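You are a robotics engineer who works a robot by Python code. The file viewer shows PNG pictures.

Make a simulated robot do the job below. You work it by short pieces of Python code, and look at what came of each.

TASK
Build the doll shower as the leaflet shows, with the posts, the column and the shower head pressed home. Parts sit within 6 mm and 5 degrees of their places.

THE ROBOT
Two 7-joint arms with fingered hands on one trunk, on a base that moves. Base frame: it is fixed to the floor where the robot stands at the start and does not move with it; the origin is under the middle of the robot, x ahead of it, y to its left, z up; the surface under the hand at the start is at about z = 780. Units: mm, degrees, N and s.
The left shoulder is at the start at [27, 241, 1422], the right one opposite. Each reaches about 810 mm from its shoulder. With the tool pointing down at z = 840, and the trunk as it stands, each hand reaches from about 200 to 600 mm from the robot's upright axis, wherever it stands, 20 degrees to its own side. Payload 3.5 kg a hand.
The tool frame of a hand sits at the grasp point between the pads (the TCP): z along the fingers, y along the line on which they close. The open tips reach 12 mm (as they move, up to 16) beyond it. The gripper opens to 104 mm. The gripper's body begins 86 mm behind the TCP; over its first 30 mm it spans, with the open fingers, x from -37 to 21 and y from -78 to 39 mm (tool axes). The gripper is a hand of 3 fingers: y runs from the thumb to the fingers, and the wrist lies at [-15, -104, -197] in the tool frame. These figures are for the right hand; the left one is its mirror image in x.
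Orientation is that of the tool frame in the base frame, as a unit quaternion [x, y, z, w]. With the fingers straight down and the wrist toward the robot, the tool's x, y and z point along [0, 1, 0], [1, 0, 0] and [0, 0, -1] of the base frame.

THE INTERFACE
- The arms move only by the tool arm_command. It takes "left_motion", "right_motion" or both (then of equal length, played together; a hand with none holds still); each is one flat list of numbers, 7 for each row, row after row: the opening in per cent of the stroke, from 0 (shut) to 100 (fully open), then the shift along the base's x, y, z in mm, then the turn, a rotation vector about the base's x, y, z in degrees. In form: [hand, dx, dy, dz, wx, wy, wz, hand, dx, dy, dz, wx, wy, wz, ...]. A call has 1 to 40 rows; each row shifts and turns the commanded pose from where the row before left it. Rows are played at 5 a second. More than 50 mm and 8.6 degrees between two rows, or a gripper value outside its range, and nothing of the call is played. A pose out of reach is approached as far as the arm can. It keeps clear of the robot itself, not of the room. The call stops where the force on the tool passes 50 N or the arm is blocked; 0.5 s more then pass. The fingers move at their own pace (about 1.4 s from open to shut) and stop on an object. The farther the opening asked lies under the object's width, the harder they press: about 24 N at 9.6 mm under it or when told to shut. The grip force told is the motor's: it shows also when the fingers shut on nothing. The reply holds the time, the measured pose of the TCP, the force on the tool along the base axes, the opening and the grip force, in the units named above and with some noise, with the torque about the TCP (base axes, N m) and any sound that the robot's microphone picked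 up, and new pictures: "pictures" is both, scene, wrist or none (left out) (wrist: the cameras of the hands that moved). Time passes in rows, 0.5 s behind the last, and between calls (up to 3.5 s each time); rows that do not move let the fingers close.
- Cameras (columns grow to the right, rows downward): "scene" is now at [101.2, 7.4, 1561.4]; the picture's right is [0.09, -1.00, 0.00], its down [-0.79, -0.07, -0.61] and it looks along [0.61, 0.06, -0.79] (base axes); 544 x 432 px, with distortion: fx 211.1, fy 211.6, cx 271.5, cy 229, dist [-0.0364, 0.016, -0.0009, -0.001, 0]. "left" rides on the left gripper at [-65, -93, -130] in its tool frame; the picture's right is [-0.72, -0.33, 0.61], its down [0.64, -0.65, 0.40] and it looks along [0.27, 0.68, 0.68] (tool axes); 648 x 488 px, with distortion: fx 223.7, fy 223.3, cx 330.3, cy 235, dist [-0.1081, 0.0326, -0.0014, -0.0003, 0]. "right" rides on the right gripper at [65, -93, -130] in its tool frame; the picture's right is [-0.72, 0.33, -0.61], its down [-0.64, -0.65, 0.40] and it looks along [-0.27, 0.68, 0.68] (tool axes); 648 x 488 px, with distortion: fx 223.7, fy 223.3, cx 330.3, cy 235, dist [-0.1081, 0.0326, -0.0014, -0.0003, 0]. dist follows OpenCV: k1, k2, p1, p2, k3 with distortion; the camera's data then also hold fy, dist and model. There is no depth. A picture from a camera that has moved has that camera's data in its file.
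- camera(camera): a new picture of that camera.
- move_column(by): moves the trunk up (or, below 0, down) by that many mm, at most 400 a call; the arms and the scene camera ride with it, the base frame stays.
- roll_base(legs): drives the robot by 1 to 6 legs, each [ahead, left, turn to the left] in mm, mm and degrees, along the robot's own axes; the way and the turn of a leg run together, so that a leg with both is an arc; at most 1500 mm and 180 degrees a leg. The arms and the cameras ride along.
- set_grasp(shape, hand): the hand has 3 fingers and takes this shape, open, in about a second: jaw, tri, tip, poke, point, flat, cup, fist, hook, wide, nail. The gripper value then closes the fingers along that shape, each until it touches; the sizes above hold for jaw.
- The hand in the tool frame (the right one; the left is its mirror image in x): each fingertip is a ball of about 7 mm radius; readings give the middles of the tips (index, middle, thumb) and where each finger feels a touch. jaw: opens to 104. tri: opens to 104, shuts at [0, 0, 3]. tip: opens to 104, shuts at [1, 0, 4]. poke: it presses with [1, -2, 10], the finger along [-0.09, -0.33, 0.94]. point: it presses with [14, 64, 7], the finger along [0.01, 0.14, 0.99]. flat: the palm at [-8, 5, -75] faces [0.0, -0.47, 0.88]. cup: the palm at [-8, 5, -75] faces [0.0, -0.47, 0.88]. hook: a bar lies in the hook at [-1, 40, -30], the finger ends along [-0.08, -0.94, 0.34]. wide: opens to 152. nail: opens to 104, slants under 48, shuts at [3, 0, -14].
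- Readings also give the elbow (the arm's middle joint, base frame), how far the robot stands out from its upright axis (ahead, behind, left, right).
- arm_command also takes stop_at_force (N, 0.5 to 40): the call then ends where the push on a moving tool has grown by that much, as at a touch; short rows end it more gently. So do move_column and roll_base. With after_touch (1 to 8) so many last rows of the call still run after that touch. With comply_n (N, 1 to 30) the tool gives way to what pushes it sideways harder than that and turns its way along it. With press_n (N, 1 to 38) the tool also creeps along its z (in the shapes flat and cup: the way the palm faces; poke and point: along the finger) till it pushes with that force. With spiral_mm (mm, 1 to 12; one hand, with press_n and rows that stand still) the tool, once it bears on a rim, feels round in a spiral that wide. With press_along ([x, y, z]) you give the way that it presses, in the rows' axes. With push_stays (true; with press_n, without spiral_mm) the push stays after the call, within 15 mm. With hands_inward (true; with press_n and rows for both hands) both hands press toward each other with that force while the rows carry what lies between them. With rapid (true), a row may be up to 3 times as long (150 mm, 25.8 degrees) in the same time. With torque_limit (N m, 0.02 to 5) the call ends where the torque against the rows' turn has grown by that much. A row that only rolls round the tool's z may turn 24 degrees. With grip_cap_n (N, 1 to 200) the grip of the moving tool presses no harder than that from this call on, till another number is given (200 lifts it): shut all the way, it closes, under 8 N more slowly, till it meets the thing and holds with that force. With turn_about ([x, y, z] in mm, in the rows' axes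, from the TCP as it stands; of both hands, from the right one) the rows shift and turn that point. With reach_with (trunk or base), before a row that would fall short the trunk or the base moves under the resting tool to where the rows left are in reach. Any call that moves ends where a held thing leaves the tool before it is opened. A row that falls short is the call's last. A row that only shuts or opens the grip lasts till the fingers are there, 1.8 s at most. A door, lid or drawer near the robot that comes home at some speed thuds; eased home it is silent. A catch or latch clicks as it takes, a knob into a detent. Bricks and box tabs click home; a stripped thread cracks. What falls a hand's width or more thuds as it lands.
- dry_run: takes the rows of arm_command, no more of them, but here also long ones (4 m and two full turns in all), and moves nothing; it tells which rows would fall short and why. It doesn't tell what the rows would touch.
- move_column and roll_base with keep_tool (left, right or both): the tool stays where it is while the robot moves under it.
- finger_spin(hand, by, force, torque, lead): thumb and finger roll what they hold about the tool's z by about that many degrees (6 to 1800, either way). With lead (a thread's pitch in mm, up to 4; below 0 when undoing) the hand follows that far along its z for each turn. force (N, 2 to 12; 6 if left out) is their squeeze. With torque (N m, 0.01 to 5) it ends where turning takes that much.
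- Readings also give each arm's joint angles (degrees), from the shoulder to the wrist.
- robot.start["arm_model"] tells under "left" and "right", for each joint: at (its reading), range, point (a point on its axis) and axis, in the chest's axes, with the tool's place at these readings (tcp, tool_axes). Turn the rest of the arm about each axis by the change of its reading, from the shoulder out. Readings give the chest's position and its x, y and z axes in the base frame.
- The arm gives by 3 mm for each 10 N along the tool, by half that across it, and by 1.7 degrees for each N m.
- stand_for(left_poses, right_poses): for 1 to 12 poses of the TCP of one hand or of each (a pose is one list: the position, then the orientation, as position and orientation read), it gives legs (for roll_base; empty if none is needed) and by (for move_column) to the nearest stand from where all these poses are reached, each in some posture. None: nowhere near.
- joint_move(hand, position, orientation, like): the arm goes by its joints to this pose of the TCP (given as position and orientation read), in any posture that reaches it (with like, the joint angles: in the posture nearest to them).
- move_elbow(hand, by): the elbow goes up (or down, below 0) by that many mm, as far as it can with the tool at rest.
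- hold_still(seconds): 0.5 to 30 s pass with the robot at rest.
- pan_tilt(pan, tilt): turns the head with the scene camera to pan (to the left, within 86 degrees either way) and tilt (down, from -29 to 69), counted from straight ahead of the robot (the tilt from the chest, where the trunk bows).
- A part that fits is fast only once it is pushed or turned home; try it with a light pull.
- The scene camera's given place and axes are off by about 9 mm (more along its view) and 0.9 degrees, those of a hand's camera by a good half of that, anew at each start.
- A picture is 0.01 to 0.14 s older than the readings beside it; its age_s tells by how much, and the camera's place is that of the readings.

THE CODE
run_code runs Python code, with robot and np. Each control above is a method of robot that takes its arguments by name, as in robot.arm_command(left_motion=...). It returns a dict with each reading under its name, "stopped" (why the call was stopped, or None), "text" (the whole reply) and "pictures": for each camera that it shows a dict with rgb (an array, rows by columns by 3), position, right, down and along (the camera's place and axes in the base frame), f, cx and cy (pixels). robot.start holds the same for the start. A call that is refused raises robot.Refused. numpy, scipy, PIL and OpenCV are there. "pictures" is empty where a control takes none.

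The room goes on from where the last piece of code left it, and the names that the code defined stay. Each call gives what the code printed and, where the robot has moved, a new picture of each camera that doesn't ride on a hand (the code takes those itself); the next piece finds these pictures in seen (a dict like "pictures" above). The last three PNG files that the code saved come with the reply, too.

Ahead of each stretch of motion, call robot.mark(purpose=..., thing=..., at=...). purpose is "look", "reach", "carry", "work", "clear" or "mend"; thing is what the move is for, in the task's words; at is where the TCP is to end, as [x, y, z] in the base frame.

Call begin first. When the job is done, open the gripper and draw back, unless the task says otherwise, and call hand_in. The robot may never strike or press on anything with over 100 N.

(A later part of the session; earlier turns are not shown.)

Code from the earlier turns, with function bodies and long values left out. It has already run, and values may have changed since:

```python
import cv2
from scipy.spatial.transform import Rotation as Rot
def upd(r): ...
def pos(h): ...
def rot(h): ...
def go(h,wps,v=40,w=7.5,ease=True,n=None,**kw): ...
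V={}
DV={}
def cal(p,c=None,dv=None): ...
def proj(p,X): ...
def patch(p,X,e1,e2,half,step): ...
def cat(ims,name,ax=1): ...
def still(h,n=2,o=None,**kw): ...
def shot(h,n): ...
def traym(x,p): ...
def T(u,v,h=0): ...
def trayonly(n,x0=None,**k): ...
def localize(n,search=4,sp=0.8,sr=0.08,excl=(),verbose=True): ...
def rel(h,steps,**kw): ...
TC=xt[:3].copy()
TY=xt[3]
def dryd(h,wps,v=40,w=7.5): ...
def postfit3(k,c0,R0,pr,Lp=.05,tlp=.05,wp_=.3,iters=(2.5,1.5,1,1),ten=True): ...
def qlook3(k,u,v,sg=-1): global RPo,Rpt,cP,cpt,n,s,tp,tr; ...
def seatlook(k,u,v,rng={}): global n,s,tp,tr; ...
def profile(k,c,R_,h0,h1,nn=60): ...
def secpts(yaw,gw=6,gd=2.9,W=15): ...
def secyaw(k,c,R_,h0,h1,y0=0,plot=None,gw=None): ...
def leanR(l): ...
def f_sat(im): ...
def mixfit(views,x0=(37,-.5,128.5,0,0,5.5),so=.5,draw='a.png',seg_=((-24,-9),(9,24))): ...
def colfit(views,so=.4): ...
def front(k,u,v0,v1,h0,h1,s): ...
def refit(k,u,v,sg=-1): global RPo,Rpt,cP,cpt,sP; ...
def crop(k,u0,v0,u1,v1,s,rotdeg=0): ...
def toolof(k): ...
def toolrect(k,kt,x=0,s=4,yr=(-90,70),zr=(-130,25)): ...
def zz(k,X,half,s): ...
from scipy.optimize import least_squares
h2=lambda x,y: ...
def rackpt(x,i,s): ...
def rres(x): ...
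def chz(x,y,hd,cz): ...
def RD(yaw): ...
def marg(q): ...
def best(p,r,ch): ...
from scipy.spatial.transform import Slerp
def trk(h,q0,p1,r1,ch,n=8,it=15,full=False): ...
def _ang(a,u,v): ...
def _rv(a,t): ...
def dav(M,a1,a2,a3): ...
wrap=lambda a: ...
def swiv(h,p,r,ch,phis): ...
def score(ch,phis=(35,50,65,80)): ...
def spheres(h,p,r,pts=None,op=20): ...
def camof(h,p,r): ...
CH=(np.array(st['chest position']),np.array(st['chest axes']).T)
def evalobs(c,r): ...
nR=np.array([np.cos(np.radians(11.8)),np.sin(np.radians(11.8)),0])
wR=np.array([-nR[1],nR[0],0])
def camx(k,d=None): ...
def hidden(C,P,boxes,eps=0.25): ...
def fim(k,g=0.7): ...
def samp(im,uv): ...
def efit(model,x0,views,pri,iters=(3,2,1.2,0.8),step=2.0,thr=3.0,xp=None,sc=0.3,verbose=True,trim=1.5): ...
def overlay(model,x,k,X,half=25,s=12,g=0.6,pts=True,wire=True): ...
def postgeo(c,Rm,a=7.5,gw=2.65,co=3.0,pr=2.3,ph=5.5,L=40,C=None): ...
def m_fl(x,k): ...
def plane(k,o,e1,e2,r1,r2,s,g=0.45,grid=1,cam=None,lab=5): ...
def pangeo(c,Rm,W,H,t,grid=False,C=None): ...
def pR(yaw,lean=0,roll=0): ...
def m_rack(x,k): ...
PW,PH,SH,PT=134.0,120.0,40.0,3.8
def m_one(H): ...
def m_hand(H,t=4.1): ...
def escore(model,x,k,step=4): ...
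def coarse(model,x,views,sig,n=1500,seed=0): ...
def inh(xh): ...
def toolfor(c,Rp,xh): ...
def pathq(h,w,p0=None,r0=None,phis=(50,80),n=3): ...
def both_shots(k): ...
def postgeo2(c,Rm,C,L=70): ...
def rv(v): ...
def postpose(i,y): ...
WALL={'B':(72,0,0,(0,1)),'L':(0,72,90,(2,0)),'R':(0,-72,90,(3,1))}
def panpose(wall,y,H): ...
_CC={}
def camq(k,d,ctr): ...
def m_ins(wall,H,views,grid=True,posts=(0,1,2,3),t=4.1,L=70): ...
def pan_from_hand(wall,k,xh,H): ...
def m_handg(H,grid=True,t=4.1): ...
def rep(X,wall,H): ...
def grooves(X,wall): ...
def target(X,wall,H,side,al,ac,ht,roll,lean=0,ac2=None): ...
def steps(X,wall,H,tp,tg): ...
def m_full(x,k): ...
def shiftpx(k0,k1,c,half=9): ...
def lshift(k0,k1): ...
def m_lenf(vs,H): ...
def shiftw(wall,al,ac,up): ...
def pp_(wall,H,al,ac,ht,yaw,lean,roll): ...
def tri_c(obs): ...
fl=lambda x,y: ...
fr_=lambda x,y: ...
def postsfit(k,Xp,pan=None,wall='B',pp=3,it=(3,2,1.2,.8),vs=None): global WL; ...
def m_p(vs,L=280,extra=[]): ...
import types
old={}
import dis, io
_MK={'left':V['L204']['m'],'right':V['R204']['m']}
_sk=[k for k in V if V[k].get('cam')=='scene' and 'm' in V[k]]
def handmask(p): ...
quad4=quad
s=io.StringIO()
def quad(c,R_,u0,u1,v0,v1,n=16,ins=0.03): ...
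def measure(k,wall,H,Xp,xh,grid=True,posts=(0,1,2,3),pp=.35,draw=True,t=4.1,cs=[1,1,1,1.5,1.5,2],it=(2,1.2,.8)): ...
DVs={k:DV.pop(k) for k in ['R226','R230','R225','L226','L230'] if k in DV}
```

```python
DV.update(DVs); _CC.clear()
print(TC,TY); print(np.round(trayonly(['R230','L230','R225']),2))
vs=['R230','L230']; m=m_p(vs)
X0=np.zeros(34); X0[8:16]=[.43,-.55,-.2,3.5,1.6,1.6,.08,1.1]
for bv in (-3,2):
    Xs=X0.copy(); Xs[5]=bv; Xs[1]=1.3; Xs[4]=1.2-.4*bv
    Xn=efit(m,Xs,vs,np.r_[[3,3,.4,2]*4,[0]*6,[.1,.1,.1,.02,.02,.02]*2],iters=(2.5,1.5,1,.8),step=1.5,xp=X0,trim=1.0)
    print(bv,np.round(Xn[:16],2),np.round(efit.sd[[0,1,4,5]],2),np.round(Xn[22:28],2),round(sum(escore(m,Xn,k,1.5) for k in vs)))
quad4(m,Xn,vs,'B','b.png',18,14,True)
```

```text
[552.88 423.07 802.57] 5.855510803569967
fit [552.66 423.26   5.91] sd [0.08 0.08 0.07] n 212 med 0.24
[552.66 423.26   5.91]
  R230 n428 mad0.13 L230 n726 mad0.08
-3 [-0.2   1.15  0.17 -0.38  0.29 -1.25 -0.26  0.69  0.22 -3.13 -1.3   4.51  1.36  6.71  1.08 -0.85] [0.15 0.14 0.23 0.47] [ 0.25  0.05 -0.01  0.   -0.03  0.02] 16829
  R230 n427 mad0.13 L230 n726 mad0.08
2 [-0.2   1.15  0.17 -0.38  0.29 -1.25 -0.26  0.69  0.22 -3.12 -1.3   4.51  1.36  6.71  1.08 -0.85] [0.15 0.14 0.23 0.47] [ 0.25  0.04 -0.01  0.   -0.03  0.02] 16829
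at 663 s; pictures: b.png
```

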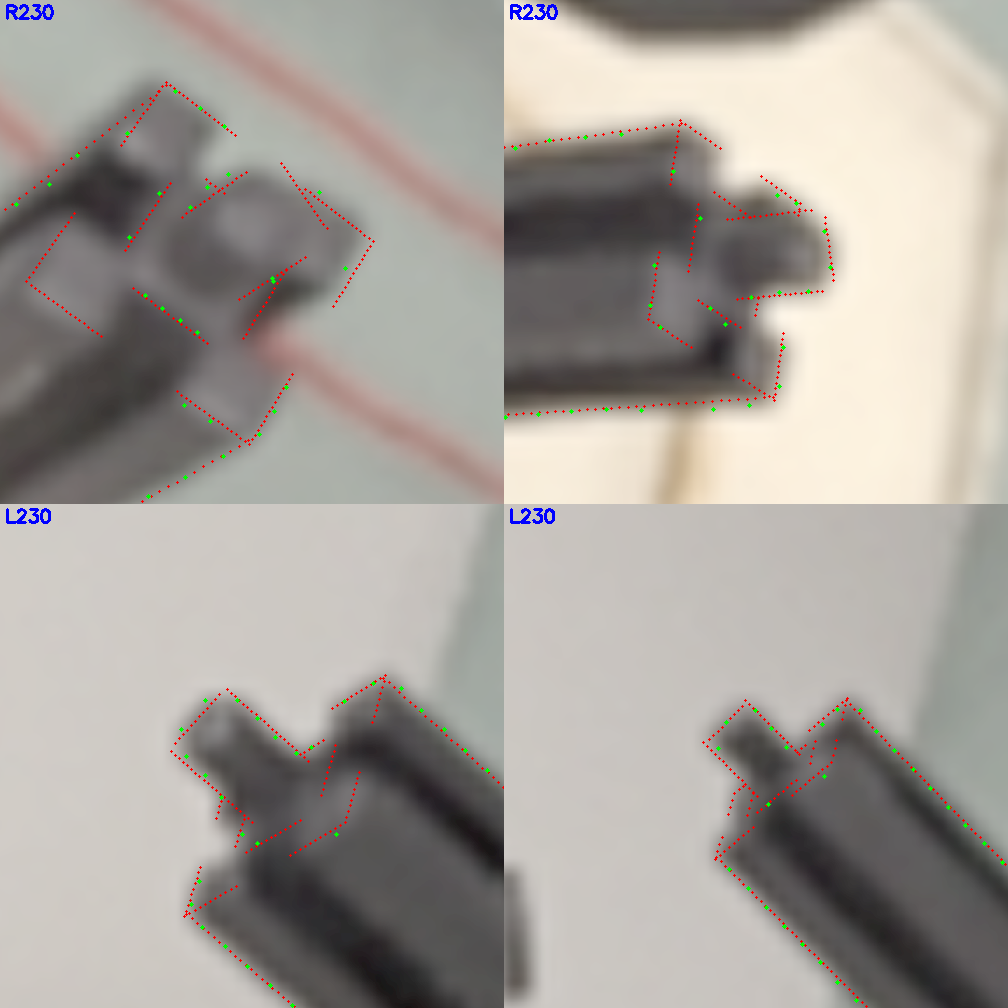

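```python
XP=Xn.copy(); XP[8:16]=[.43,-.55,-.2,3.5,1.6,1.6,.08,1.1]; XP[22:]=0
def rackc(i):
    s=[-0.6,33.6,67.7,101.8,135.9,169.9,204,236][i]; zt=822.8 if i<2 else (903 if i<7 else 943)
    return np.array([590,-310,zt])+nR*(s-.5)+wR*(-18)
g=rackc(0)+wR*24-nR*1.5
robot.mark(purpose='reach',thing='mosaic strip',at=list(map(float,g-[0,0,7])))
w=[(np.array([670,300,1140.]),RD(7),9),(np.array([700,60,1070.]),RD(10),9),(np.array([640,-200,950.]),RD(11.8),9),(g+[0,0,60],RD(11.8),9),(g+[0,0,18],RD(11.8),9,20)]
dryd('right',w,45); pathq('right',w,n=1)
```

```text
rows 22
   [ 670.  300. 1140.] [[54, 18, -54, 102, 18, -106, 70], [76, 27, -83, 102, 40, -95, 91]]
   [ 700.   60. 1070.] [[9, 45, -12, 122, 22, -85, 45], [31, 67, -47, 122, 31, -73, 70]]
   [ 640. -200.  950.] [[-29, 26, 40, 103, 47, -56, -15], [-45, 44, 29, 103, 49, -37, 7]]
   [ 586. -305.  883.] [[-28, 22, 52, 80, 65, -52, -51], [-43, 35, 36, 80, 82, -33, -42]]
   [ 586. -305.  841.] [[-24, 23, 49, 69, 69, -47, -59], [-36, 36, 30, 69, 89, -30, -54]]
at 663 s; pictures: scene
```

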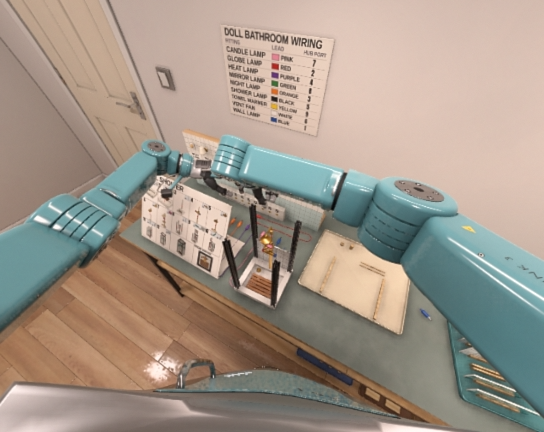

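```python
r=go('right',w,v=45,w=7.5)
def rackmeas(k,i,H,c0=None):
    shot('right',k); m=m_one(H); x0=np.r_[rackc(i) if c0 is None else c0,11.8,0,0]
    x=coarse(m,x0,[k],[2,2,1,.5,1,0],300); x=efit(m,x,[k],[3,3,1,1,1,.3],iters=(1.5,1,.8),step=3,xp=x0)
    tp,tr=toolof(k); t=tr.inv().apply(x[:3]-tp); print(np.round(x,2),np.round(efit.sd,2),'in tool',np.round(t,1))
    cat([overlay(m,x,k,(300,310),(120,90),5,0.9)],'a.png')
    return x,t
x,t=rackmeas('R231',0,40)
```

```text
t 668.5 stopped None
right [ 587.7 -306.2  842.3] rv [ 0.   -0.32 11.86] F [0.2, 0.8, 0.1] M [0.02, -0.01, 0.0] w 7.8 gf 0.2 J [-36.2, 36.3, 28.7, 68.1, 91.7, -29.2, -55.1]
  R231 n60 mad0.13
[ 594.11 -328.83  823.53   11.83   -1.13    0.02] [0.39 0.15 0.61 0.15 0.3  0.24] in tool [-24.4   1.   18.3]
at 669 s; pictures: scene, a.png
```

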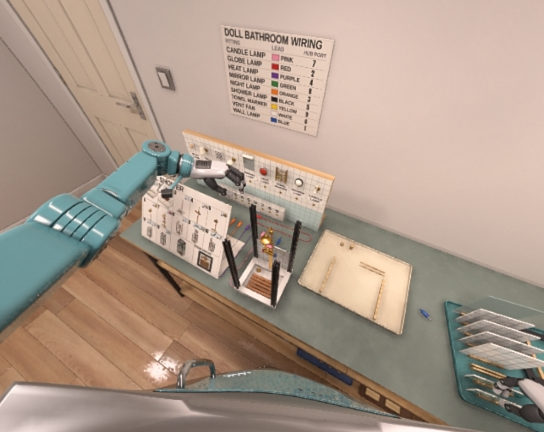

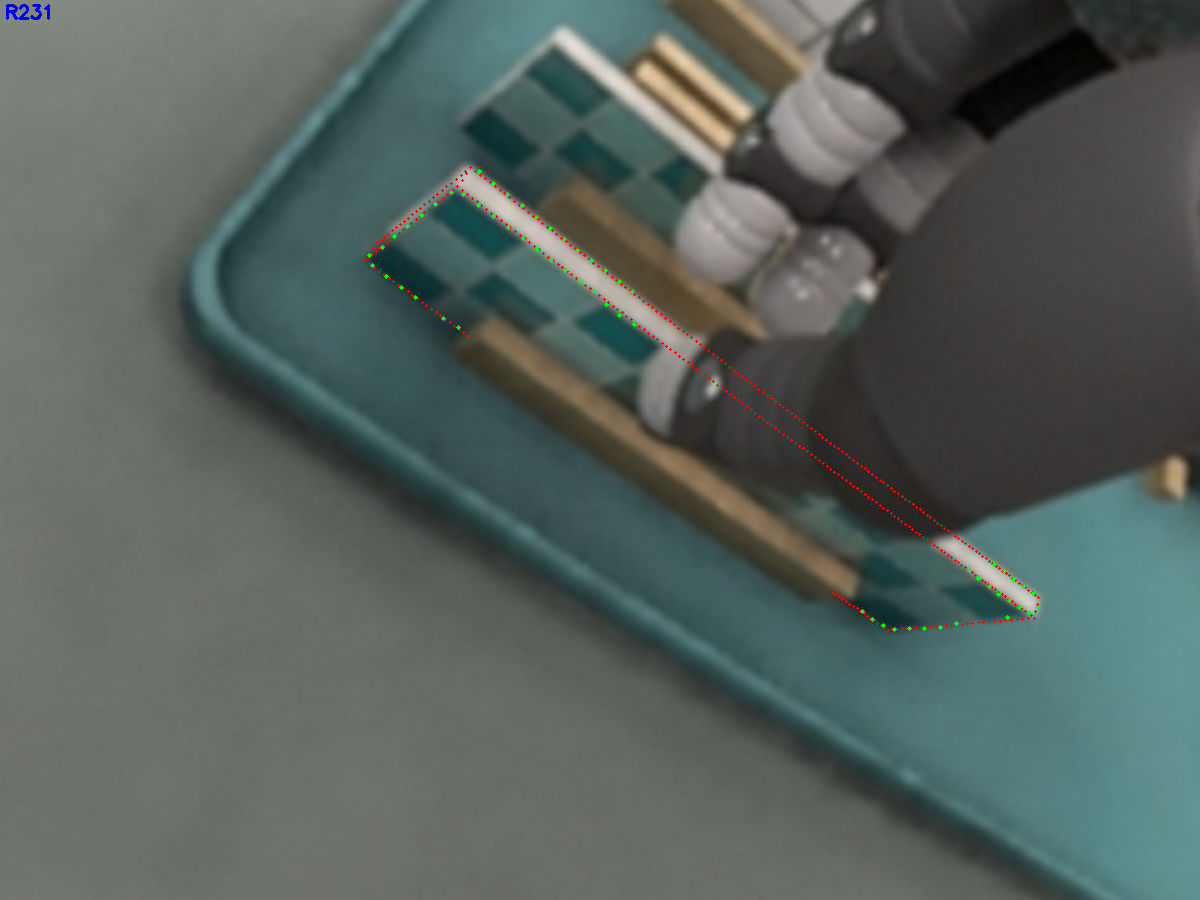

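```python
def pick(t,depth=7.5,cap=9,dy=0.3,k=None):
    r0=rot('right'); d=t[2]+depth; lat=r0.apply([0,t[1]-dy,0]); dn=np.array([0,0,-d/3])
    r=rel('right',[tuple(dn+lat),tuple(dn),tuple(dn)],stop_at_force=2.5)
    if r['stopped']: return r
    r=still('right',3,o=0,grip_cap_n=cap); return r
r=pick(t,cap=9)
if not r['stopped'] and r['right_finger_force']>5 and r.get('right_touch') and len(r['right_touch'])==3:
    robot.mark(purpose='carry',thing='mosaic strip',at=list(map(float,T(72,24,185))))
    p_=pos('right'); r=go('right',[(p_+[0,0,16],RD(11.8),0,8),(p_+[0,0,110]+wR*25,RD(11.8),0,30)],v=30)
    shot('right','R232'); mh=m_handg(40,False); xh=np.array([t[0],-1,-7,-2,2,1])
    xh=efit(mh,coarse(mh,xh,['R232'],[1,1.5,1.5,4,5,3],1000),['R232'],[3]*6,iters=(1.5,1,.8),step=2); print(np.round(xh,2),np.round(efit.sd,2))
    Rm=(toolof('R232')[1]*inh(xh)[1]).as_matrix(); c=toolof('R232')[0]+toolof('R232')[1].apply(xh[:3])
    cat([overlay(mh,xh,'R232',(320,300),(110,80),5,0.9),plane('R232',c-Rm[:,1]*2,Rm[:,0],-Rm[:,2],(-75,75),(-50,10),5.8,0.8,grid=10,lab=20)],'a.png')
```

```text
t 670.5 stopped stopped in row 3 (right hand): the force on the tool changed by as much as was asked; the commanded pose now lies on the row's line, as far along as the tool got
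right [ 588.  -305.2  815.6] rv [ 0.   -0.32 11.77] F [-1.9, 1.0, 1.0] M [-0.03, -0.04, 0.02] w 7.3 gf 0.1 J [-29.9, 34.3, 28.3, 59.9, 94.3, -30.5, -64.3]
  !! stopped in row 3 (right hand): the force on the tool changed by as much as was asked; the commanded pose now lies on the row's line, as far along as the tool got
  touch right [None, [-12.1, 34.6, -7.1], None] tips [[5.5, 11.8, 4.1], [-10.7, 11.5, 3.5], [0.2, -12.4, 3.4]]
at 671 s; pictures: scene
```

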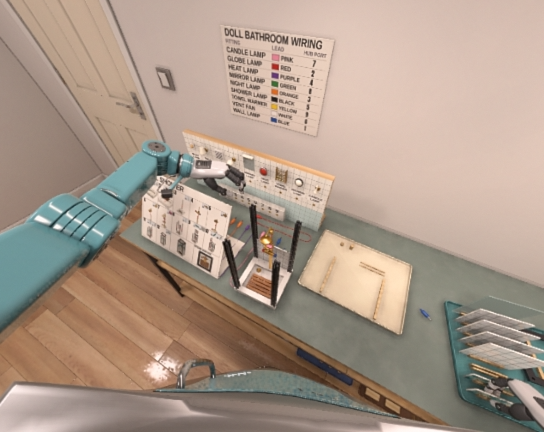

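```python
r=still('right',3,o=0,grip_cap_n=9)
def liftout(name,H,t,dz=110,grid=None,tt=4.1):
    grid=(H==120) if grid is None else grid
    p_=pos('right'); r_=rot('right'); r=go('right',[(p_+[0,0,16],r_,0,8),(p_+[0,0,dz]+wR*20,r_,0,30)],v=30)
    shot('right',name); mh=m_handg(H,grid,tt); xh=np.array([t[0],-1,-7,-2,2,1])
    xh=efit(mh,coarse(mh,xh,[name],[1,1.5,1.5,4,5,3],1000),[name],[3]*6,iters=(1.5,1,.8),step=2); print(np.round(xh,2),np.round(efit.sd,2))
    Rm=(toolof(name)[1]*inh(xh)[1]).as_matrix(); c=toolof(name)[0]+toolof(name)[1].apply(xh[:3])
    cat([overlay(mh,xh,name,(310,305),(115,85),5,0.9),plane(name,c-Rm[:,1]*2,Rm[:,0],-Rm[:,2],(-75,75),(-H-10,10),5,0.8,grid=10,lab=20)],'a.png')
    return xh
if r['right_finger_force']>5:
    robot.mark(purpose='carry',thing='mosaic strip',at=list(map(float,T(72,24,185))))
    xh=liftout('R232',40,t)
```

```text
t 672.5 stopped None
right [ 588.6 -305.7  814. ] rv [ 0.   -0.32 11.77] F [0.3, 0.3, 0.0] M [-0.02, -0.01, 0.0] w 0.0 gf 9.4 J [-29.7, 34.4, 28.3, 59.7, 94.4, -30.6, -64.3]
  touch right [[5.3, 2.6, 3.8], [-11.8, 1.8, 4.4], [0.1, -1.9, 3.0]] tips [[6.2, 7.5, 4.2], [-12.2, 7.5, 3.8], [0.1, -7.3, 2.8]]
t 674.4 stopped None
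right [ 585.2 -286.8  926.1] rv [-0.08 -0.24 11.77] F [-0.4, -0.9, 0.1] M [0.02, 0.01, -0.01] w 0.0 gf 8.6 J [-53.5, 38.5, 37.3, 92.5, 76.2, -30.3, -26.5]
  touch right [[5.2, 2.0, 3.2], [-12.2, 2.6, 4.5], [-0.3, -1.8, 3.1]] tips [[6.2, 7.5, 4.2], [-12.2, 7.5, 3.8], [0.1, -7.3, 2.8]]
  R232 n73 mad0.16
[-24.69  -2.3   -5.23   6.09   2.87   1.32] [0.22 0.58 0.73 0.4  0.34 0.53]
at 674 s; pictures: scene, a.png
```

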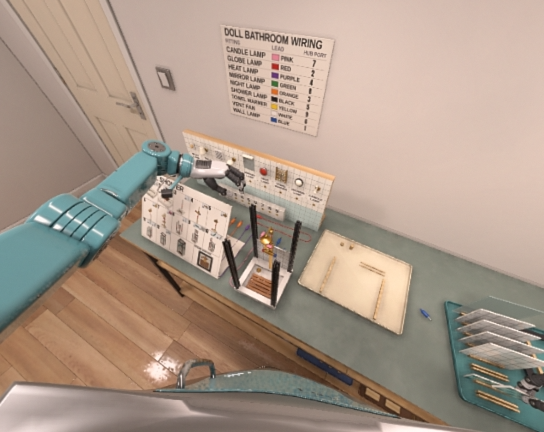

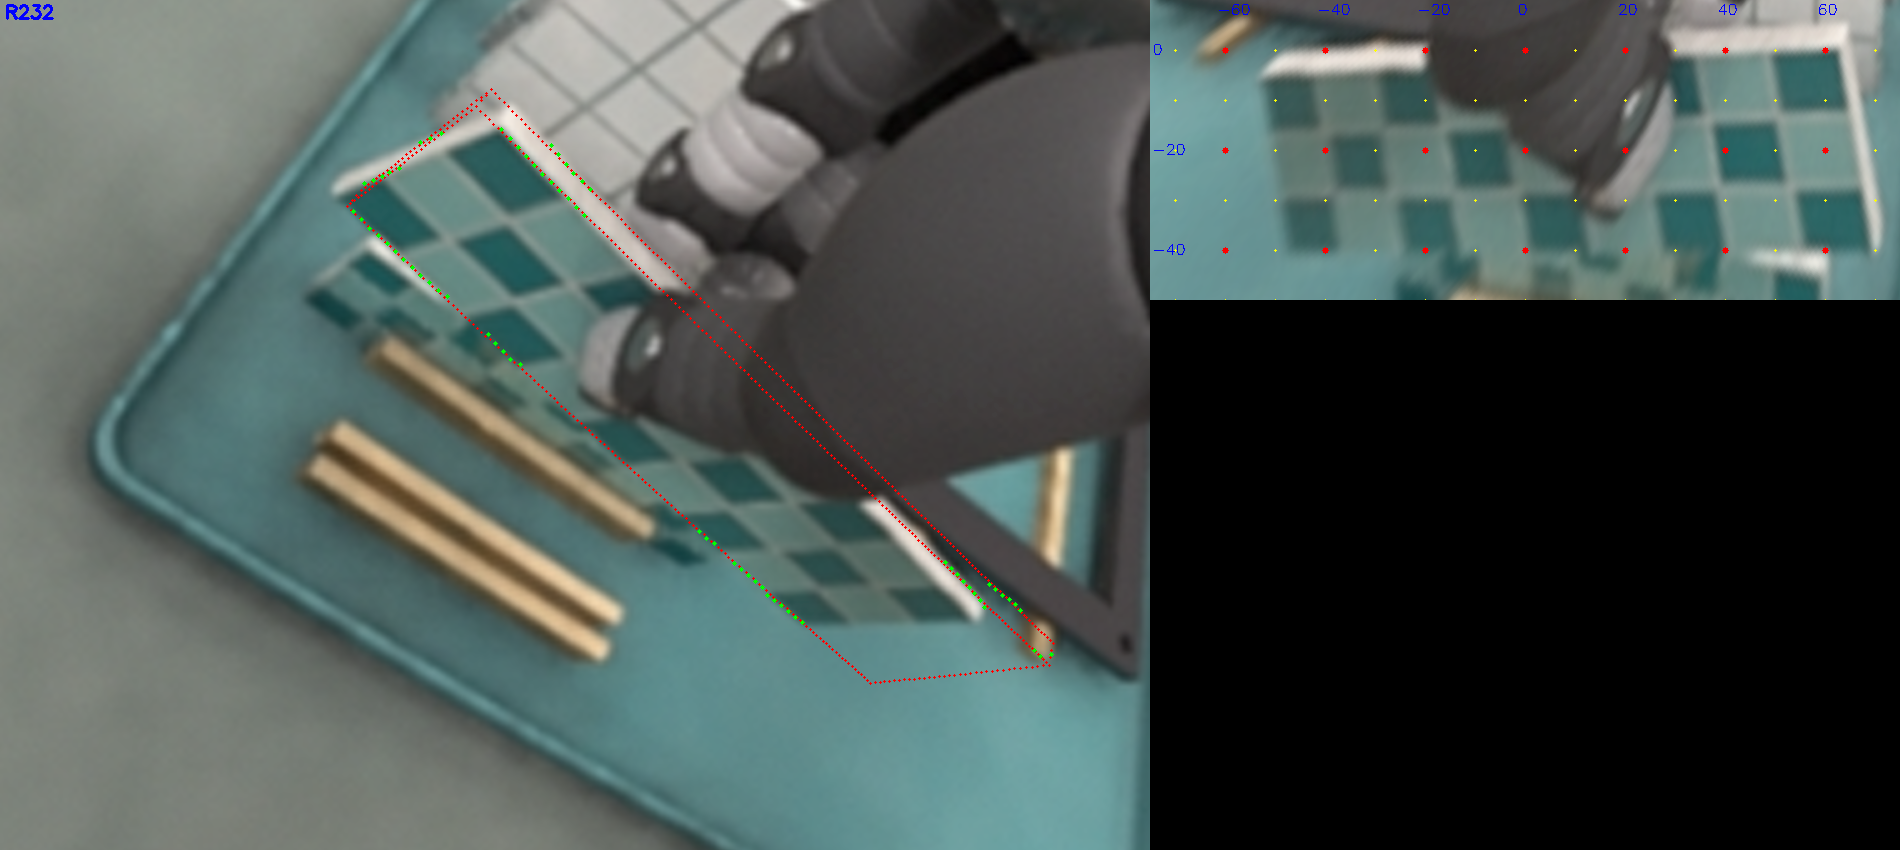

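```python
def cornerfit(k,H,uvs,x0):
    tp,tr=toolof(k); cs=np.array([[PW/2,-2,0],[-PW/2,-2,0],[PW/2,-2,H],[-PW/2,-2,H]])
    f=lambda x:np.r_[(proj(cal(k),tp+tr.apply(x[:3]+inh(x)[1].apply(cs)))-uvs).ravel(),(x[:3]-x0[:3])/5]
    return least_squares(f,x0).x
uvs=np.array([(310+(a-575)/5,305+(b-425)/5) for a,b in [(502,125),(977,622),(345,200),(820,625)]])
xh=cornerfit('R232',40,uvs,np.array([-24,-1,-2,0,2,10.])); print(np.round(xh,2))
def pangeo(c,Rm,W,H,t,grid=False,C=None):
    cs=np.array([[sx*W/2,sy*t/2,z] for sx in (-1,1) for sy in (-1,1) for z in (0,H)]); A=[];B=[];pol=[]
    for i in range(8):
        for b in (1,2,4):
            if not i&b: A.append(cs[i]);B.append(cs[i|b]);pol.append(0)
    if grid:
        sy=np.sign((Rm.T@(C-c))[1]); nx,nz,pl=(5,5,2) if H>100 else (11,3,0)
        for j in range(1,nx): A.append([-W/2+W*j/nx,sy*t/2,0]);B.append([-W/2+W*j/nx,sy*t/2,H]);pol.append(pl)
        for j in range(1,nz): A.append([-W/2,sy*t/2,H*j/nz]);B.append([W/2,sy*t/2,H*j/nz]);pol.append(pl)
    return c+np.array(A)@Rm.T,c+np.array(B)@Rm.T,pol,[(c+Rm@[0,0,H/2],Rm,[W/2,t/2,H/2])]
mh=m_handg(40,False); xh=efit(mh,xh,['R232'],[3]*6,iters=(1.5,1,.8),step=2); print(np.round(xh,2),np.round(efit.sd,2))
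name='R232';H=40
Rm=(toolof(name)[1]*inh(xh)[1]).as_matrix(); c=toolof(name)[0]+toolof(name)[1].apply(xh[:3])
cat([overlay(mh,xh,name,(310,305),(115,85),5,0.9)],'a.png');cat([plane(name,c-Rm[:,1]*2,Rm[:,0],-Rm[:,2],(-75,75),(-H-10,10),12,0.8,grid=5,lab=10)],'b.png')
```

```text
[-28.32   2.8    3.64   1.07   1.68   9.49]
  R232 n105 mad0.13
[-27.19   1.53   2.65   0.32   1.76  10.97] [0.18 0.47 0.64 0.18 0.28 0.27]
at 674 s; pictures: a.png, b.png
```

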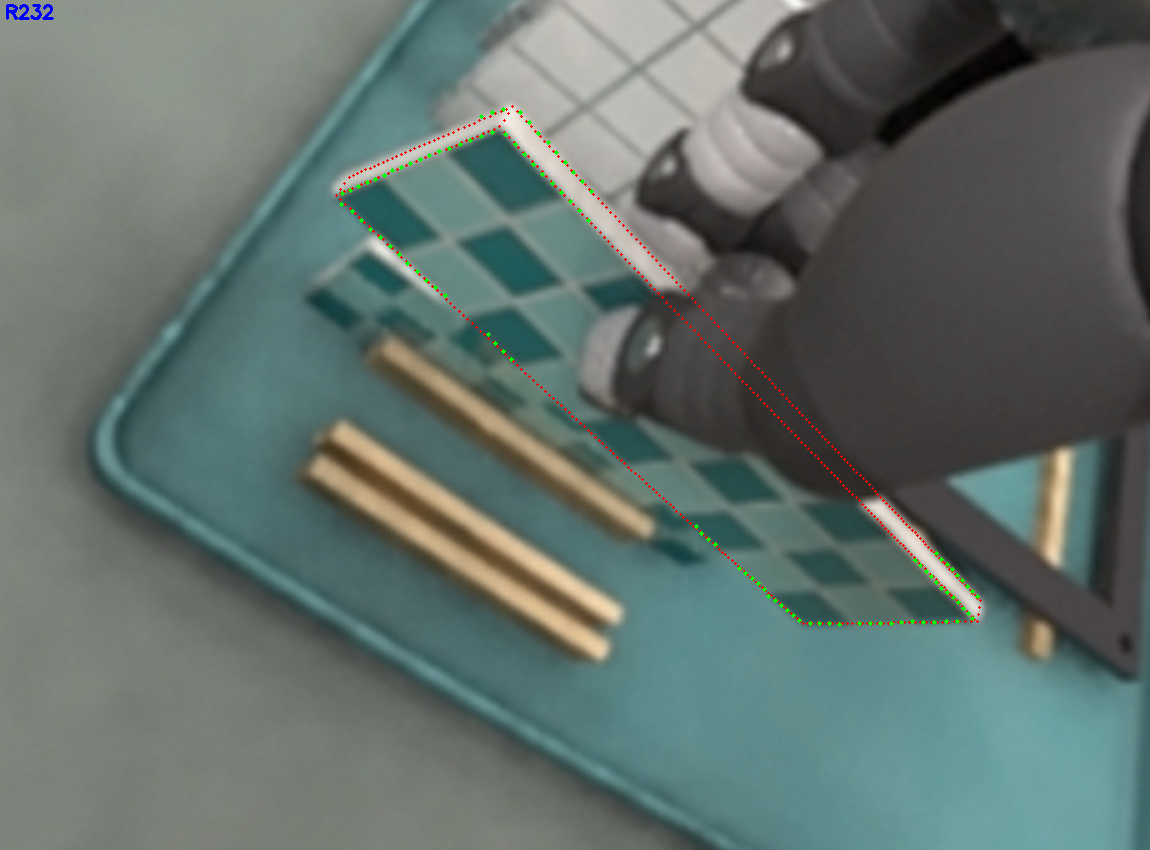

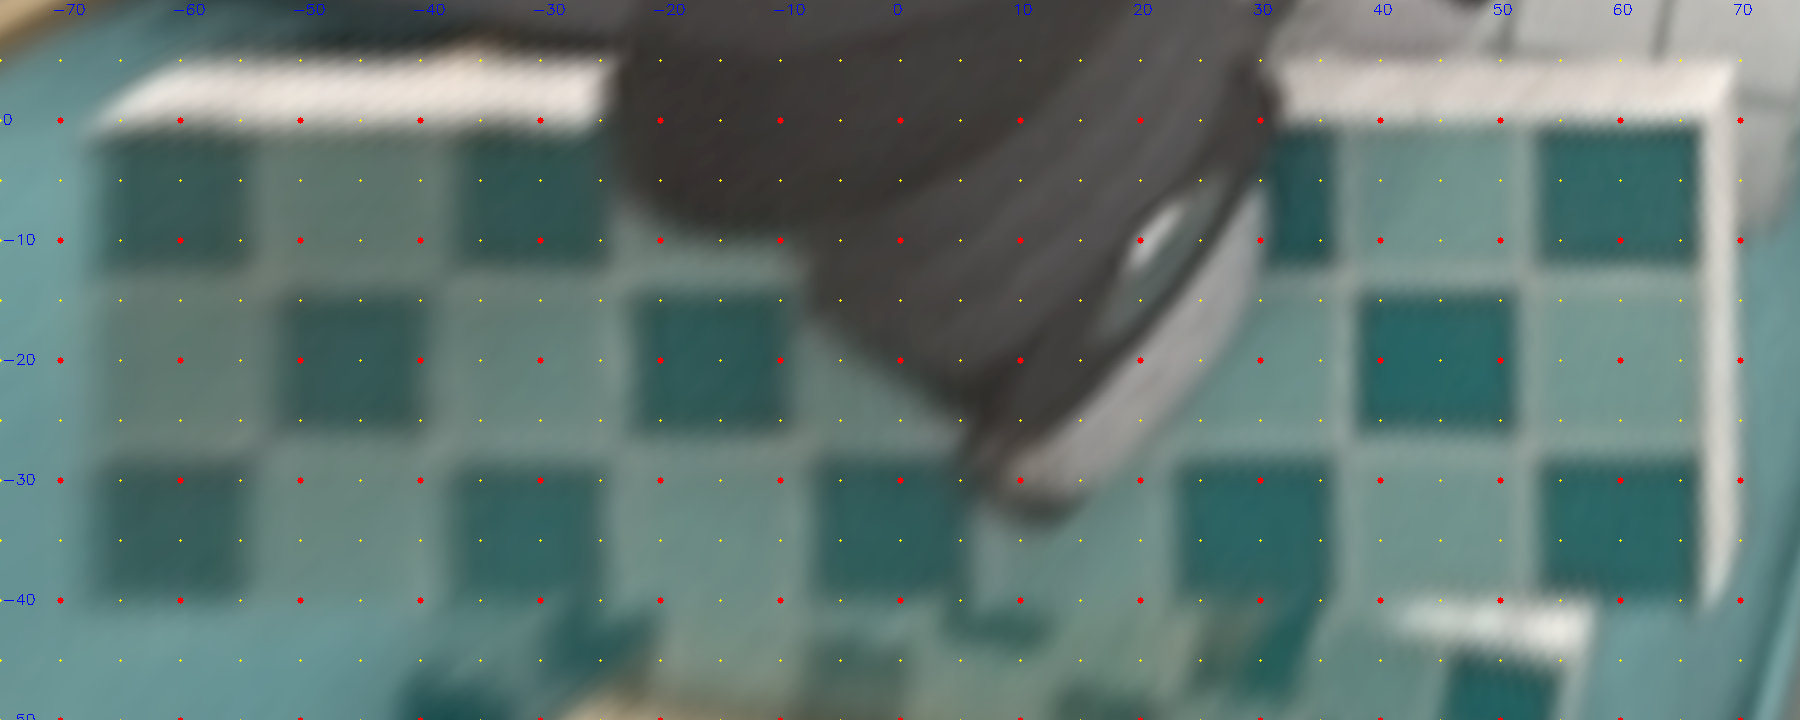

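```python
def pangeo(c,Rm,W,H,t,grid=False,C=None):
    cs=np.array([[sx*W/2,sy*t/2,z] for sx in (-1,1) for sy in (-1,1) for z in (0,H)]); A=[];B=[];pol=[]
    for i in range(8):
        for b in (1,2,4):
            if not i&b: A.append(cs[i]);B.append(cs[i|b]);pol.append(0)
    if grid:
        sy=np.sign((Rm.T@(C-c))[1]); y=sy*t/2
        if H>100:
            for j in range(1,5):
                A.append([-W/2+W*j/5,y,0]);B.append([-W/2+W*j/5,y,H]);A.append([-W/2,y,H*j/5]);B.append([W/2,y,H*j/5]);pol+=[2,2]
        else:
            g=0.75
            for i in range(9):
                for j in range(3):
                    if (i+j)%2: continue
                    x0,x1,z0,z1=-W/2+W*i/9+g,-W/2+W*(i+1)/9-g,H*j/3+g,H*(j+1)/3-g
                    if i>0: A.append([x0,y,z0]);B.append([x0,y,z1]);pol.append(0)
                    if i<8: A.append([x1,y,z0]);B.append([x1,y,z1]);pol.append(0)
                    if j>0: A.append([x0,y,z0]);B.append([x1,y,z0]);pol.append(0)
                    if j<2: A.append([x0,y,z1]);B.append([x1,y,z1]);pol.append(0)
    return c+np.array(A)@Rm.T,c+np.array(B)@Rm.T,pol,[(c+Rm@[0,0,H/2],Rm,[W/2,t/2,H/2])]
mh=m_handg(40,True); xh=efit(mh,xh,['R232'],[3]*6,iters=(1.2,1,.8),step=2); print(np.round(xh,2),np.round(efit.sd,2))
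r=robot.hold_still(seconds=0.8); upd(r); shot('right','R233')
xh=efit(mh,coarse(mh,xh,['R233'],[1,1,1,2,2,3],400),['R233'],[3]*6,iters=(1.2,1,.8),step=2); print(np.round(xh,2),r['right_finger_force'],r['right_mean force'],r['right_touch'])
```

```text
R232 n191 mad0.19
[-26.37   0.03   0.59   0.02   1.13  11.47] [0.14 0.32 0.45 0.13 0.22 0.2 ]
  R233 n180 mad0.17
[-26.17  -0.19   0.21  -0.18   1.31  11.61] 8.3 [0.04, -0.07, -0.26] [[6.8, 1.9, 3.1], [-12.2, 2.3, 3.9], [0.0, -1.1, 3.0]]
at 675 s; pictures: scene
```

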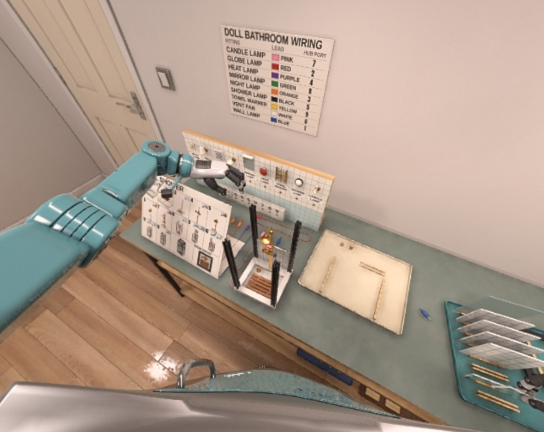

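```python
def carry(wall,H,xh,XP,side,roll,ht=22,via=None,v=40):
    c,Rm=target(XP,wall,H,side,0,0,ht,roll); ph,Rh=toolfor(c,Rot.from_matrix(Rm),xh)
    sl=Slerp([0,1],Rot.concatenate([rot('right'),Rh]))
    if wall=='B': w=[(np.array([715,-30,max(ph[2]-135,pos('right')[2]+40)]),sl(.5),0),(np.array([680,230,ph[2]+8]),Rh,0),(ph,Rh,0,30)]
    else: w=via(ph,Rh,sl)
    return w
w=carry('B',40,xh,XP,-1,3.0); print(np.round([a[0] for a in w])); dryd('right',w,40,7.5); pathq('right',w,n=1)
ph,Rh=w[-1][:2]
for hh in (230,210,190): print(hh,[np.round(o[0]) for o in swiv('right',np.r_[ph[:2],802.6+hh],Rh,CH,[50,80]) or []])
```

```text
[[ 715.  -30. 1013.]
 [ 680.  230. 1156.]
 [ 622.  453. 1148.]]
rows 24
   [ 715.  -30. 1013.] [[-7, 41, 3, 114, 19, -72, 31], [-1, 65, -19, 114, 24, -62, 58]]
   [ 680.  230. 1156.] [[51, 24, -50, 110, 15, -115, 62], [76, 34, -81, 110, 39, -104, 86]]
   [ 622.  453. 1148.] [[67, -15, -62, 58, 10, -103, 71], [81, -11, -85, 58, 39, -97, 85]]
230 [array([ 59., -18., -68.,  44.,   7., -87.,  76.]), array([ 70., -16., -93.,  44.,  34., -83.,  87.])]
210 [array([ 58., -19., -69.,  39.,   6., -83.,  77.]), array([ 68., -18., -94.,  39.,  33., -80.,  87.])]
190 [array([ 57., -22., -69.,  33.,   6., -79.,  78.]), array([ 66., -21., -95.,  33.,  32., -76.,  87.])]
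at 675 s; pictures: scene
```

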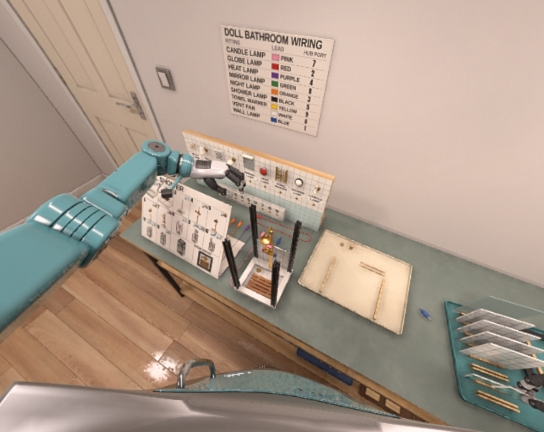

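```python
w=carry('B',40,xh,XP,-1,3.0,ht=28)
r=go('right',w,v=40,w=7.5)
def measure(k,wall,H,Xp,xh,grid=True,pp=.35,draw=True,t=4.1,cs=[1,1,1,1.5,1.5,2],it=(2,1.2,.8),shots=True):
    vs=['R%d'%k,'L%d'%k]; mh=m_handg(H,grid,t)
    if shots: both_shots(k)
    for q in vs: localize(q,verbose=False); _CC.pop(q,None)
    d=DV.pop(vs[0]); _CC.pop(vs[0],None)
    xh=efit(mh,coarse(mh,xh,vs[:1],cs,400),vs[:1],[3]*6,iters=(1.5,1,.8),step=3,verbose=False); print('in hand',np.round(xh,2),'loc',np.round(d,2))
    y=pan_from_hand(wall,vs[0],xh,H); DV[vs[0]]=d
    X0=np.r_[Xp[:16],y,np.zeros(12)]; X0[16:19]+=(RD(TY+WALL[wall][2]).inv().apply(d[:3]))*[1,1,-1]
    ps=WALL[wall][3]; mi=m_ins(wall,H,vs,grid,ps,t)
    pri=np.r_[np.ravel([[pp,pp,.15,.5] if i in ps else [0]*4 for i in range(4)]),[4,4,4,3,3,3],[.4,.4,.4,.07,.07,.07]*2]
    X=efit(mi,X0,vs,pri,iters=it,step=2,trim=1.2); cr=rep(X,wall,H)
    if draw: quad4(mi,X,vs,wall,half=18,s=14,pts=False)
    return X,xh,cr
X,xh,cr=measure(234,'B',40,XP,xh,pp=.8,cs=[1,1,1.5,3,3,5])
mi=m_ins('B',40,['R234','L234'],True,(0,1))
cat([overlay(mi,X,'L234',(360,170),(70,70),6,0.9,False),overlay(mi,X,'R234',(305,305),(90,70),6,0.9,False)],'b.png')
```

```text
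t 680.4 stopped None
right [ 623.5  449.9 1153.8] rv [-8.44 -1.62  6.01] F [0.3, -0.3, 0.4] M [0.01, -0.03, 0.01] w 0.0 gf 9.0 J [65.7, -14.9, -59.6, 60.6, 8.1, -104.9, 69.2]
  touch right [[5.8, 1.6, 4.2], [-11.3, 2.2, 4.0], [0.3, -1.9, 3.8]] tips [[6.2, 7.5, 4.2], [-10.7, 6.8, 3.4], [0.7, -7.5, 3.5]]
in hand [-25.77   0.5    1.02  -0.49   0.97  11.12] loc [ 1.74  0.3  -0.06 -0.03  0.06 -0.06]
  R234 n276 mad0.16 L234 n343 mad0.13
posts [[-0.29, 1.23, 0.19, -0.22], [0.09, -1.15, -0.29, 0.58], [0.43, -0.55, -0.2, 3.5], [1.6, 1.6, 0.08, 1.1]]
panel [-4.64  0.23 29.88 -0.79  0.    2.93] sd [0.33 0.28 0.21 0.08 0.17 0.1 ] cams [ 0.33 -0.18 -0.28  0.03  0.02  0.02 -0.3   0.12  0.25 -0.05 -0.01 -0.03]
  corner at BL along -5.96 across -0.38 height 33.08
  corner at BR along -3.39 across 1.11 height 26.72
at 680 s; pictures: scene, a.png, b.png
```

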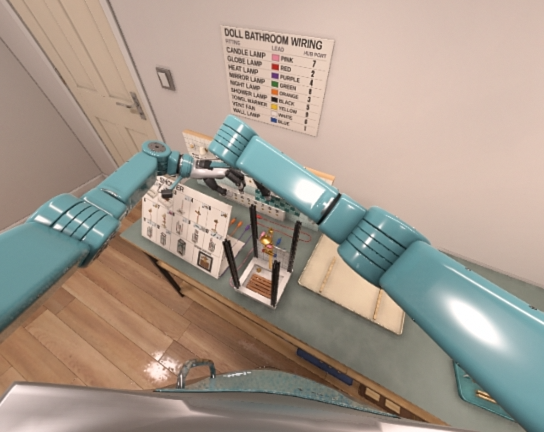

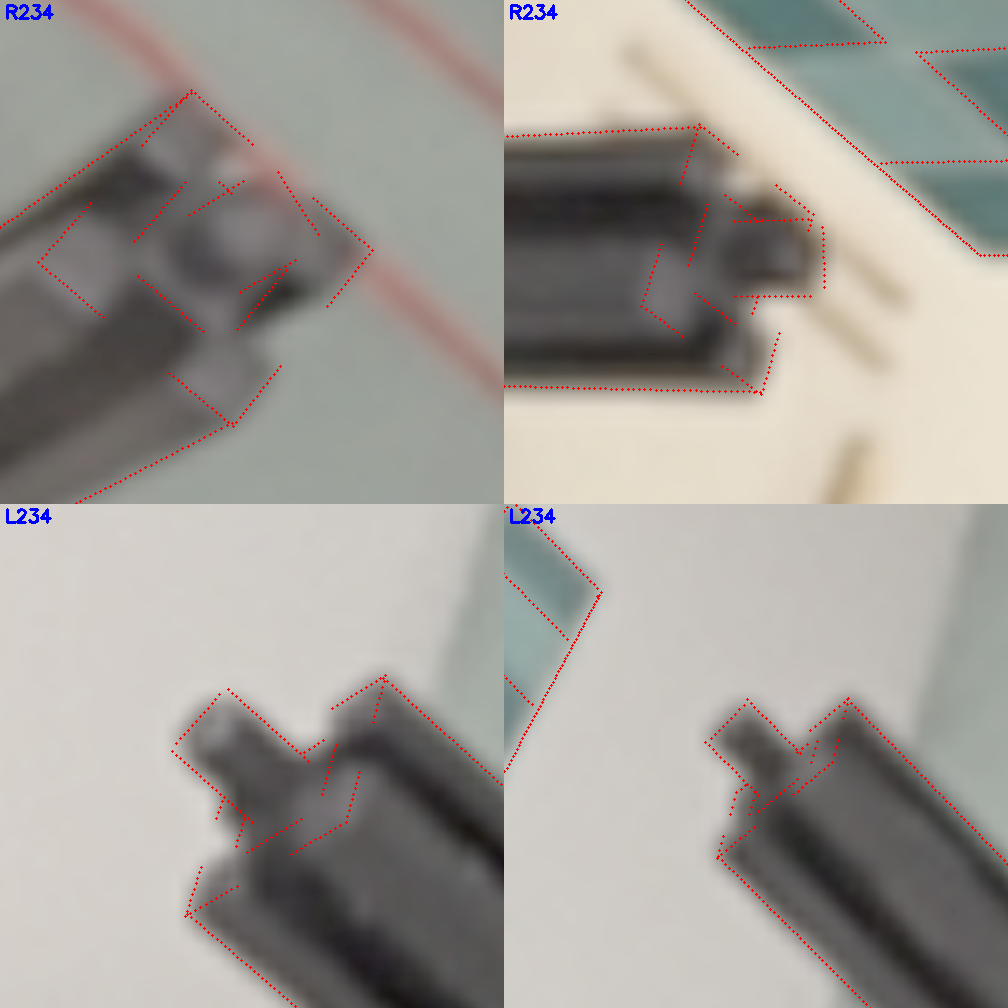

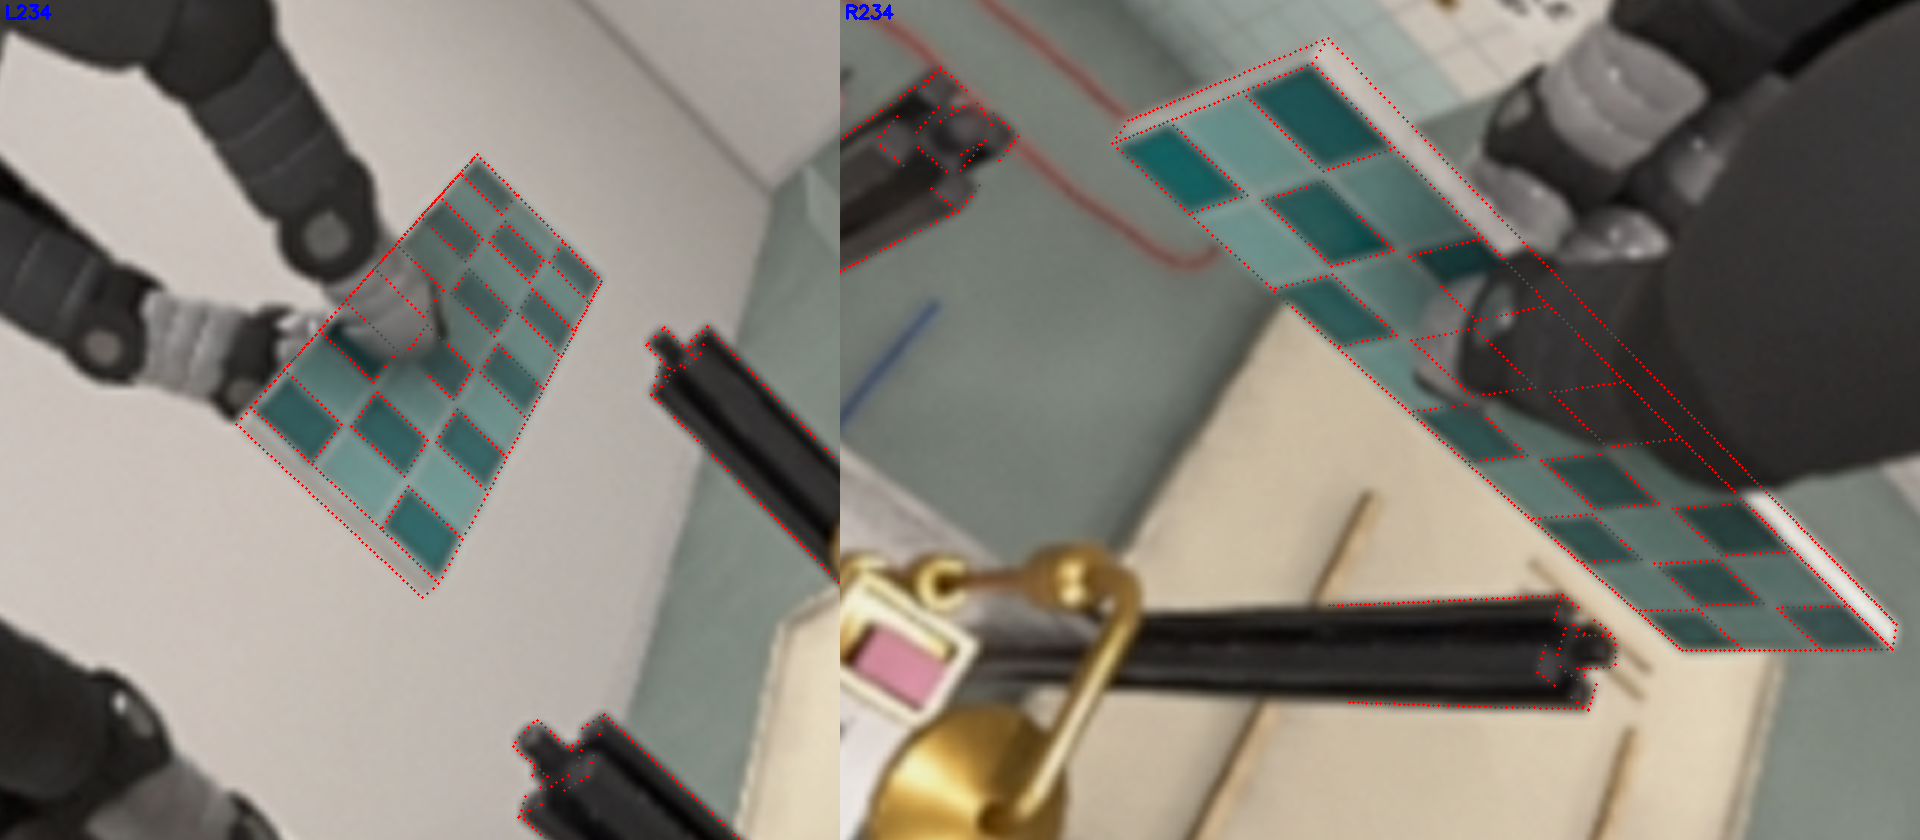

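```python
S_=steps(X,'B',40,toolof('R234')[0],[(target(X,'B',40,-1,1.1,0,12,2.2),2),(target(X,'B',40,-1,1.1,0,2.5,2.2),2)])
r=rel('right',S_,stop_at_force=2.5)
X,xh,cr=measure(235,'B',40,X,xh,pp=.3)
```

```text
t 681.8 stopped None
right [ 622.8  454.6 1128.8] rv [-9.17 -1.38  5.52] F [0.4, 0.6, -0.8] M [0.0, 0.0, 0.0] w 0.0 gf 9.0 J [67.3, -15.6, -65.8, 55.1, 13.4, -100.7, 73.4]
  touch right [[5.7, 1.9, 4.0], [-10.8, 1.9, 4.2], [-0.6, -1.5, 3.7]] tips [[6.2, 7.5, 4.2], [-10.7, 6.8, 3.4], [0.7, -7.5, 3.5]]
in hand [-25.87   0.77   1.44  -0.42   1.28  11.09] loc [ 0.36  0.08  0.09  0.01 -0.01  0.03]
  R235 n253 mad0.13 L235 n335 mad0.12
posts [[-0.25, 1.16, 0.18, -0.31], [0.1, -1.18, -0.28, 0.62], [0.43, -0.55, -0.2, 3.5], [1.6, 1.6, 0.08, 1.1]]
panel [ 0.93  0.08  5.27 -0.33  1.02  2.43] sd [0.25 0.21 0.2  0.08 0.18 0.1 ] cams [ 0.06  0.08 -0.11  0.02 -0.01  0.05 -0.27  0.05  0.16 -0.02  0.02 -0.04]
  corner at BL along -0.29 across 0.01 height 7.90
  corner at BR along 2.18 across 0.37 height 2.69
Traceback (most recent call last):
  File "code482", line 3, in <module>
    X,xh,cr=measure(235,'B',40,X,xh,pp=.3)
            ~~~~~~~^^^^^^^^^^^^^^^^^^^^^^^
  File "code481", line 14, in measure
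    if draw: quad4(mi,X,vs,wall,half=18,s=14,pts=False)
             ~~~~~^^^^^^^^^^^^^^^^^^^^^^^^^^^^^^^^^^^^^
  File "code437", line 51, in quad
    for k in vs: ims.append(np.hstack([overlay(mi,X,k,T(*PUV[i],287),half,s,0.55,pts) for i in WALL[wall][3]]))
                            ~~~~~~~~~^^^^^^^^^^^^^^^^^^^^^^^^^^^^^^^^^^^^^^^^^^^^^^^^^^^^^^^^^^^^^^^^^^^^^^^^^
ValueError: all the input array dimensions except for the concatenation axis must match exactly, but along dimension 0, the array at index 0 has size 503 and the array at index 1 has size 504
at 682 s; pictures: scene
```

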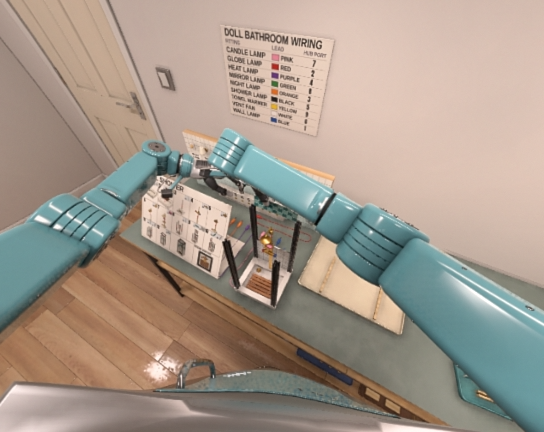

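```python
def crop(k,u0,v0,u1,v1,s,rotdeg=0):
    im=V[k]['rgb']; cu,cv=(u0+u1)/2,(v0+v1)/2
    M=cv2.getRotationMatrix2D((float(cu),float(cv)),rotdeg,s); W=int(round((u1-u0)*s));H=int(round((v1-v0)*s))
    M[0,2]+=W/2-cu;M[1,2]+=H/2-cv
    return cv2.warpAffine(im,M,(W,H),flags=cv2.INTER_CUBIC)
r=rel('right',[shiftw('B',-1.0,-0.25,-1.2),shiftw('B',0,0,-2.4),shiftw('B',0,0,-2.4)],stop_at_force=2.2)
X,xh,cr=measure(236,'B',40,X,xh,pp=.3)
```

```text
t 682.9 stopped None
right [ 624.4  453.3 1122.5] rv [-9.09 -1.46  5.52] F [-1.0, 0.8, -0.1] M [0.02, 0.01, 0.0] w 0.0 gf 8.7 J [69.7, -14.4, -71.8, 54.8, 19.9, -99.1, 77.1]
  touch right [[6.8, 1.8, 4.5], [-11.3, 1.7, 3.9], [-0.1, -2.6, 4.0]] tips [[6.2, 7.5, 4.2], [-10.7, 6.8, 3.4], [0.7, -7.5, 3.5]]
in hand [-25.9    0.82   1.5   -0.19   1.24  10.84] loc [ 0.59  0.21  0.57  0.03 -0.04  0.03]
  R236 n266 mad0.13 L236 n318 mad0.11
posts [[-0.34, 1.22, 0.19, -0.4], [0.13, -1.16, -0.31, 0.61], [0.43, -0.55, -0.2, 3.5], [1.6, 1.6, 0.08, 1.1]]
panel [-0.26  0.69 -0.76 -0.02  0.43  2.17] sd [0.26 0.21 0.21 0.09 0.18 0.11] cams [ 0.17  0.01  0.02  0.03 -0.    0.03 -0.23  0.    0.16 -0.04  0.01 -0.03]
  corner at BL along -1.53 across 1.07 height 1.57
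  corner at BR along 0.95 across 0.61 height -3.01
at 683 s; pictures: scene, a.png
```

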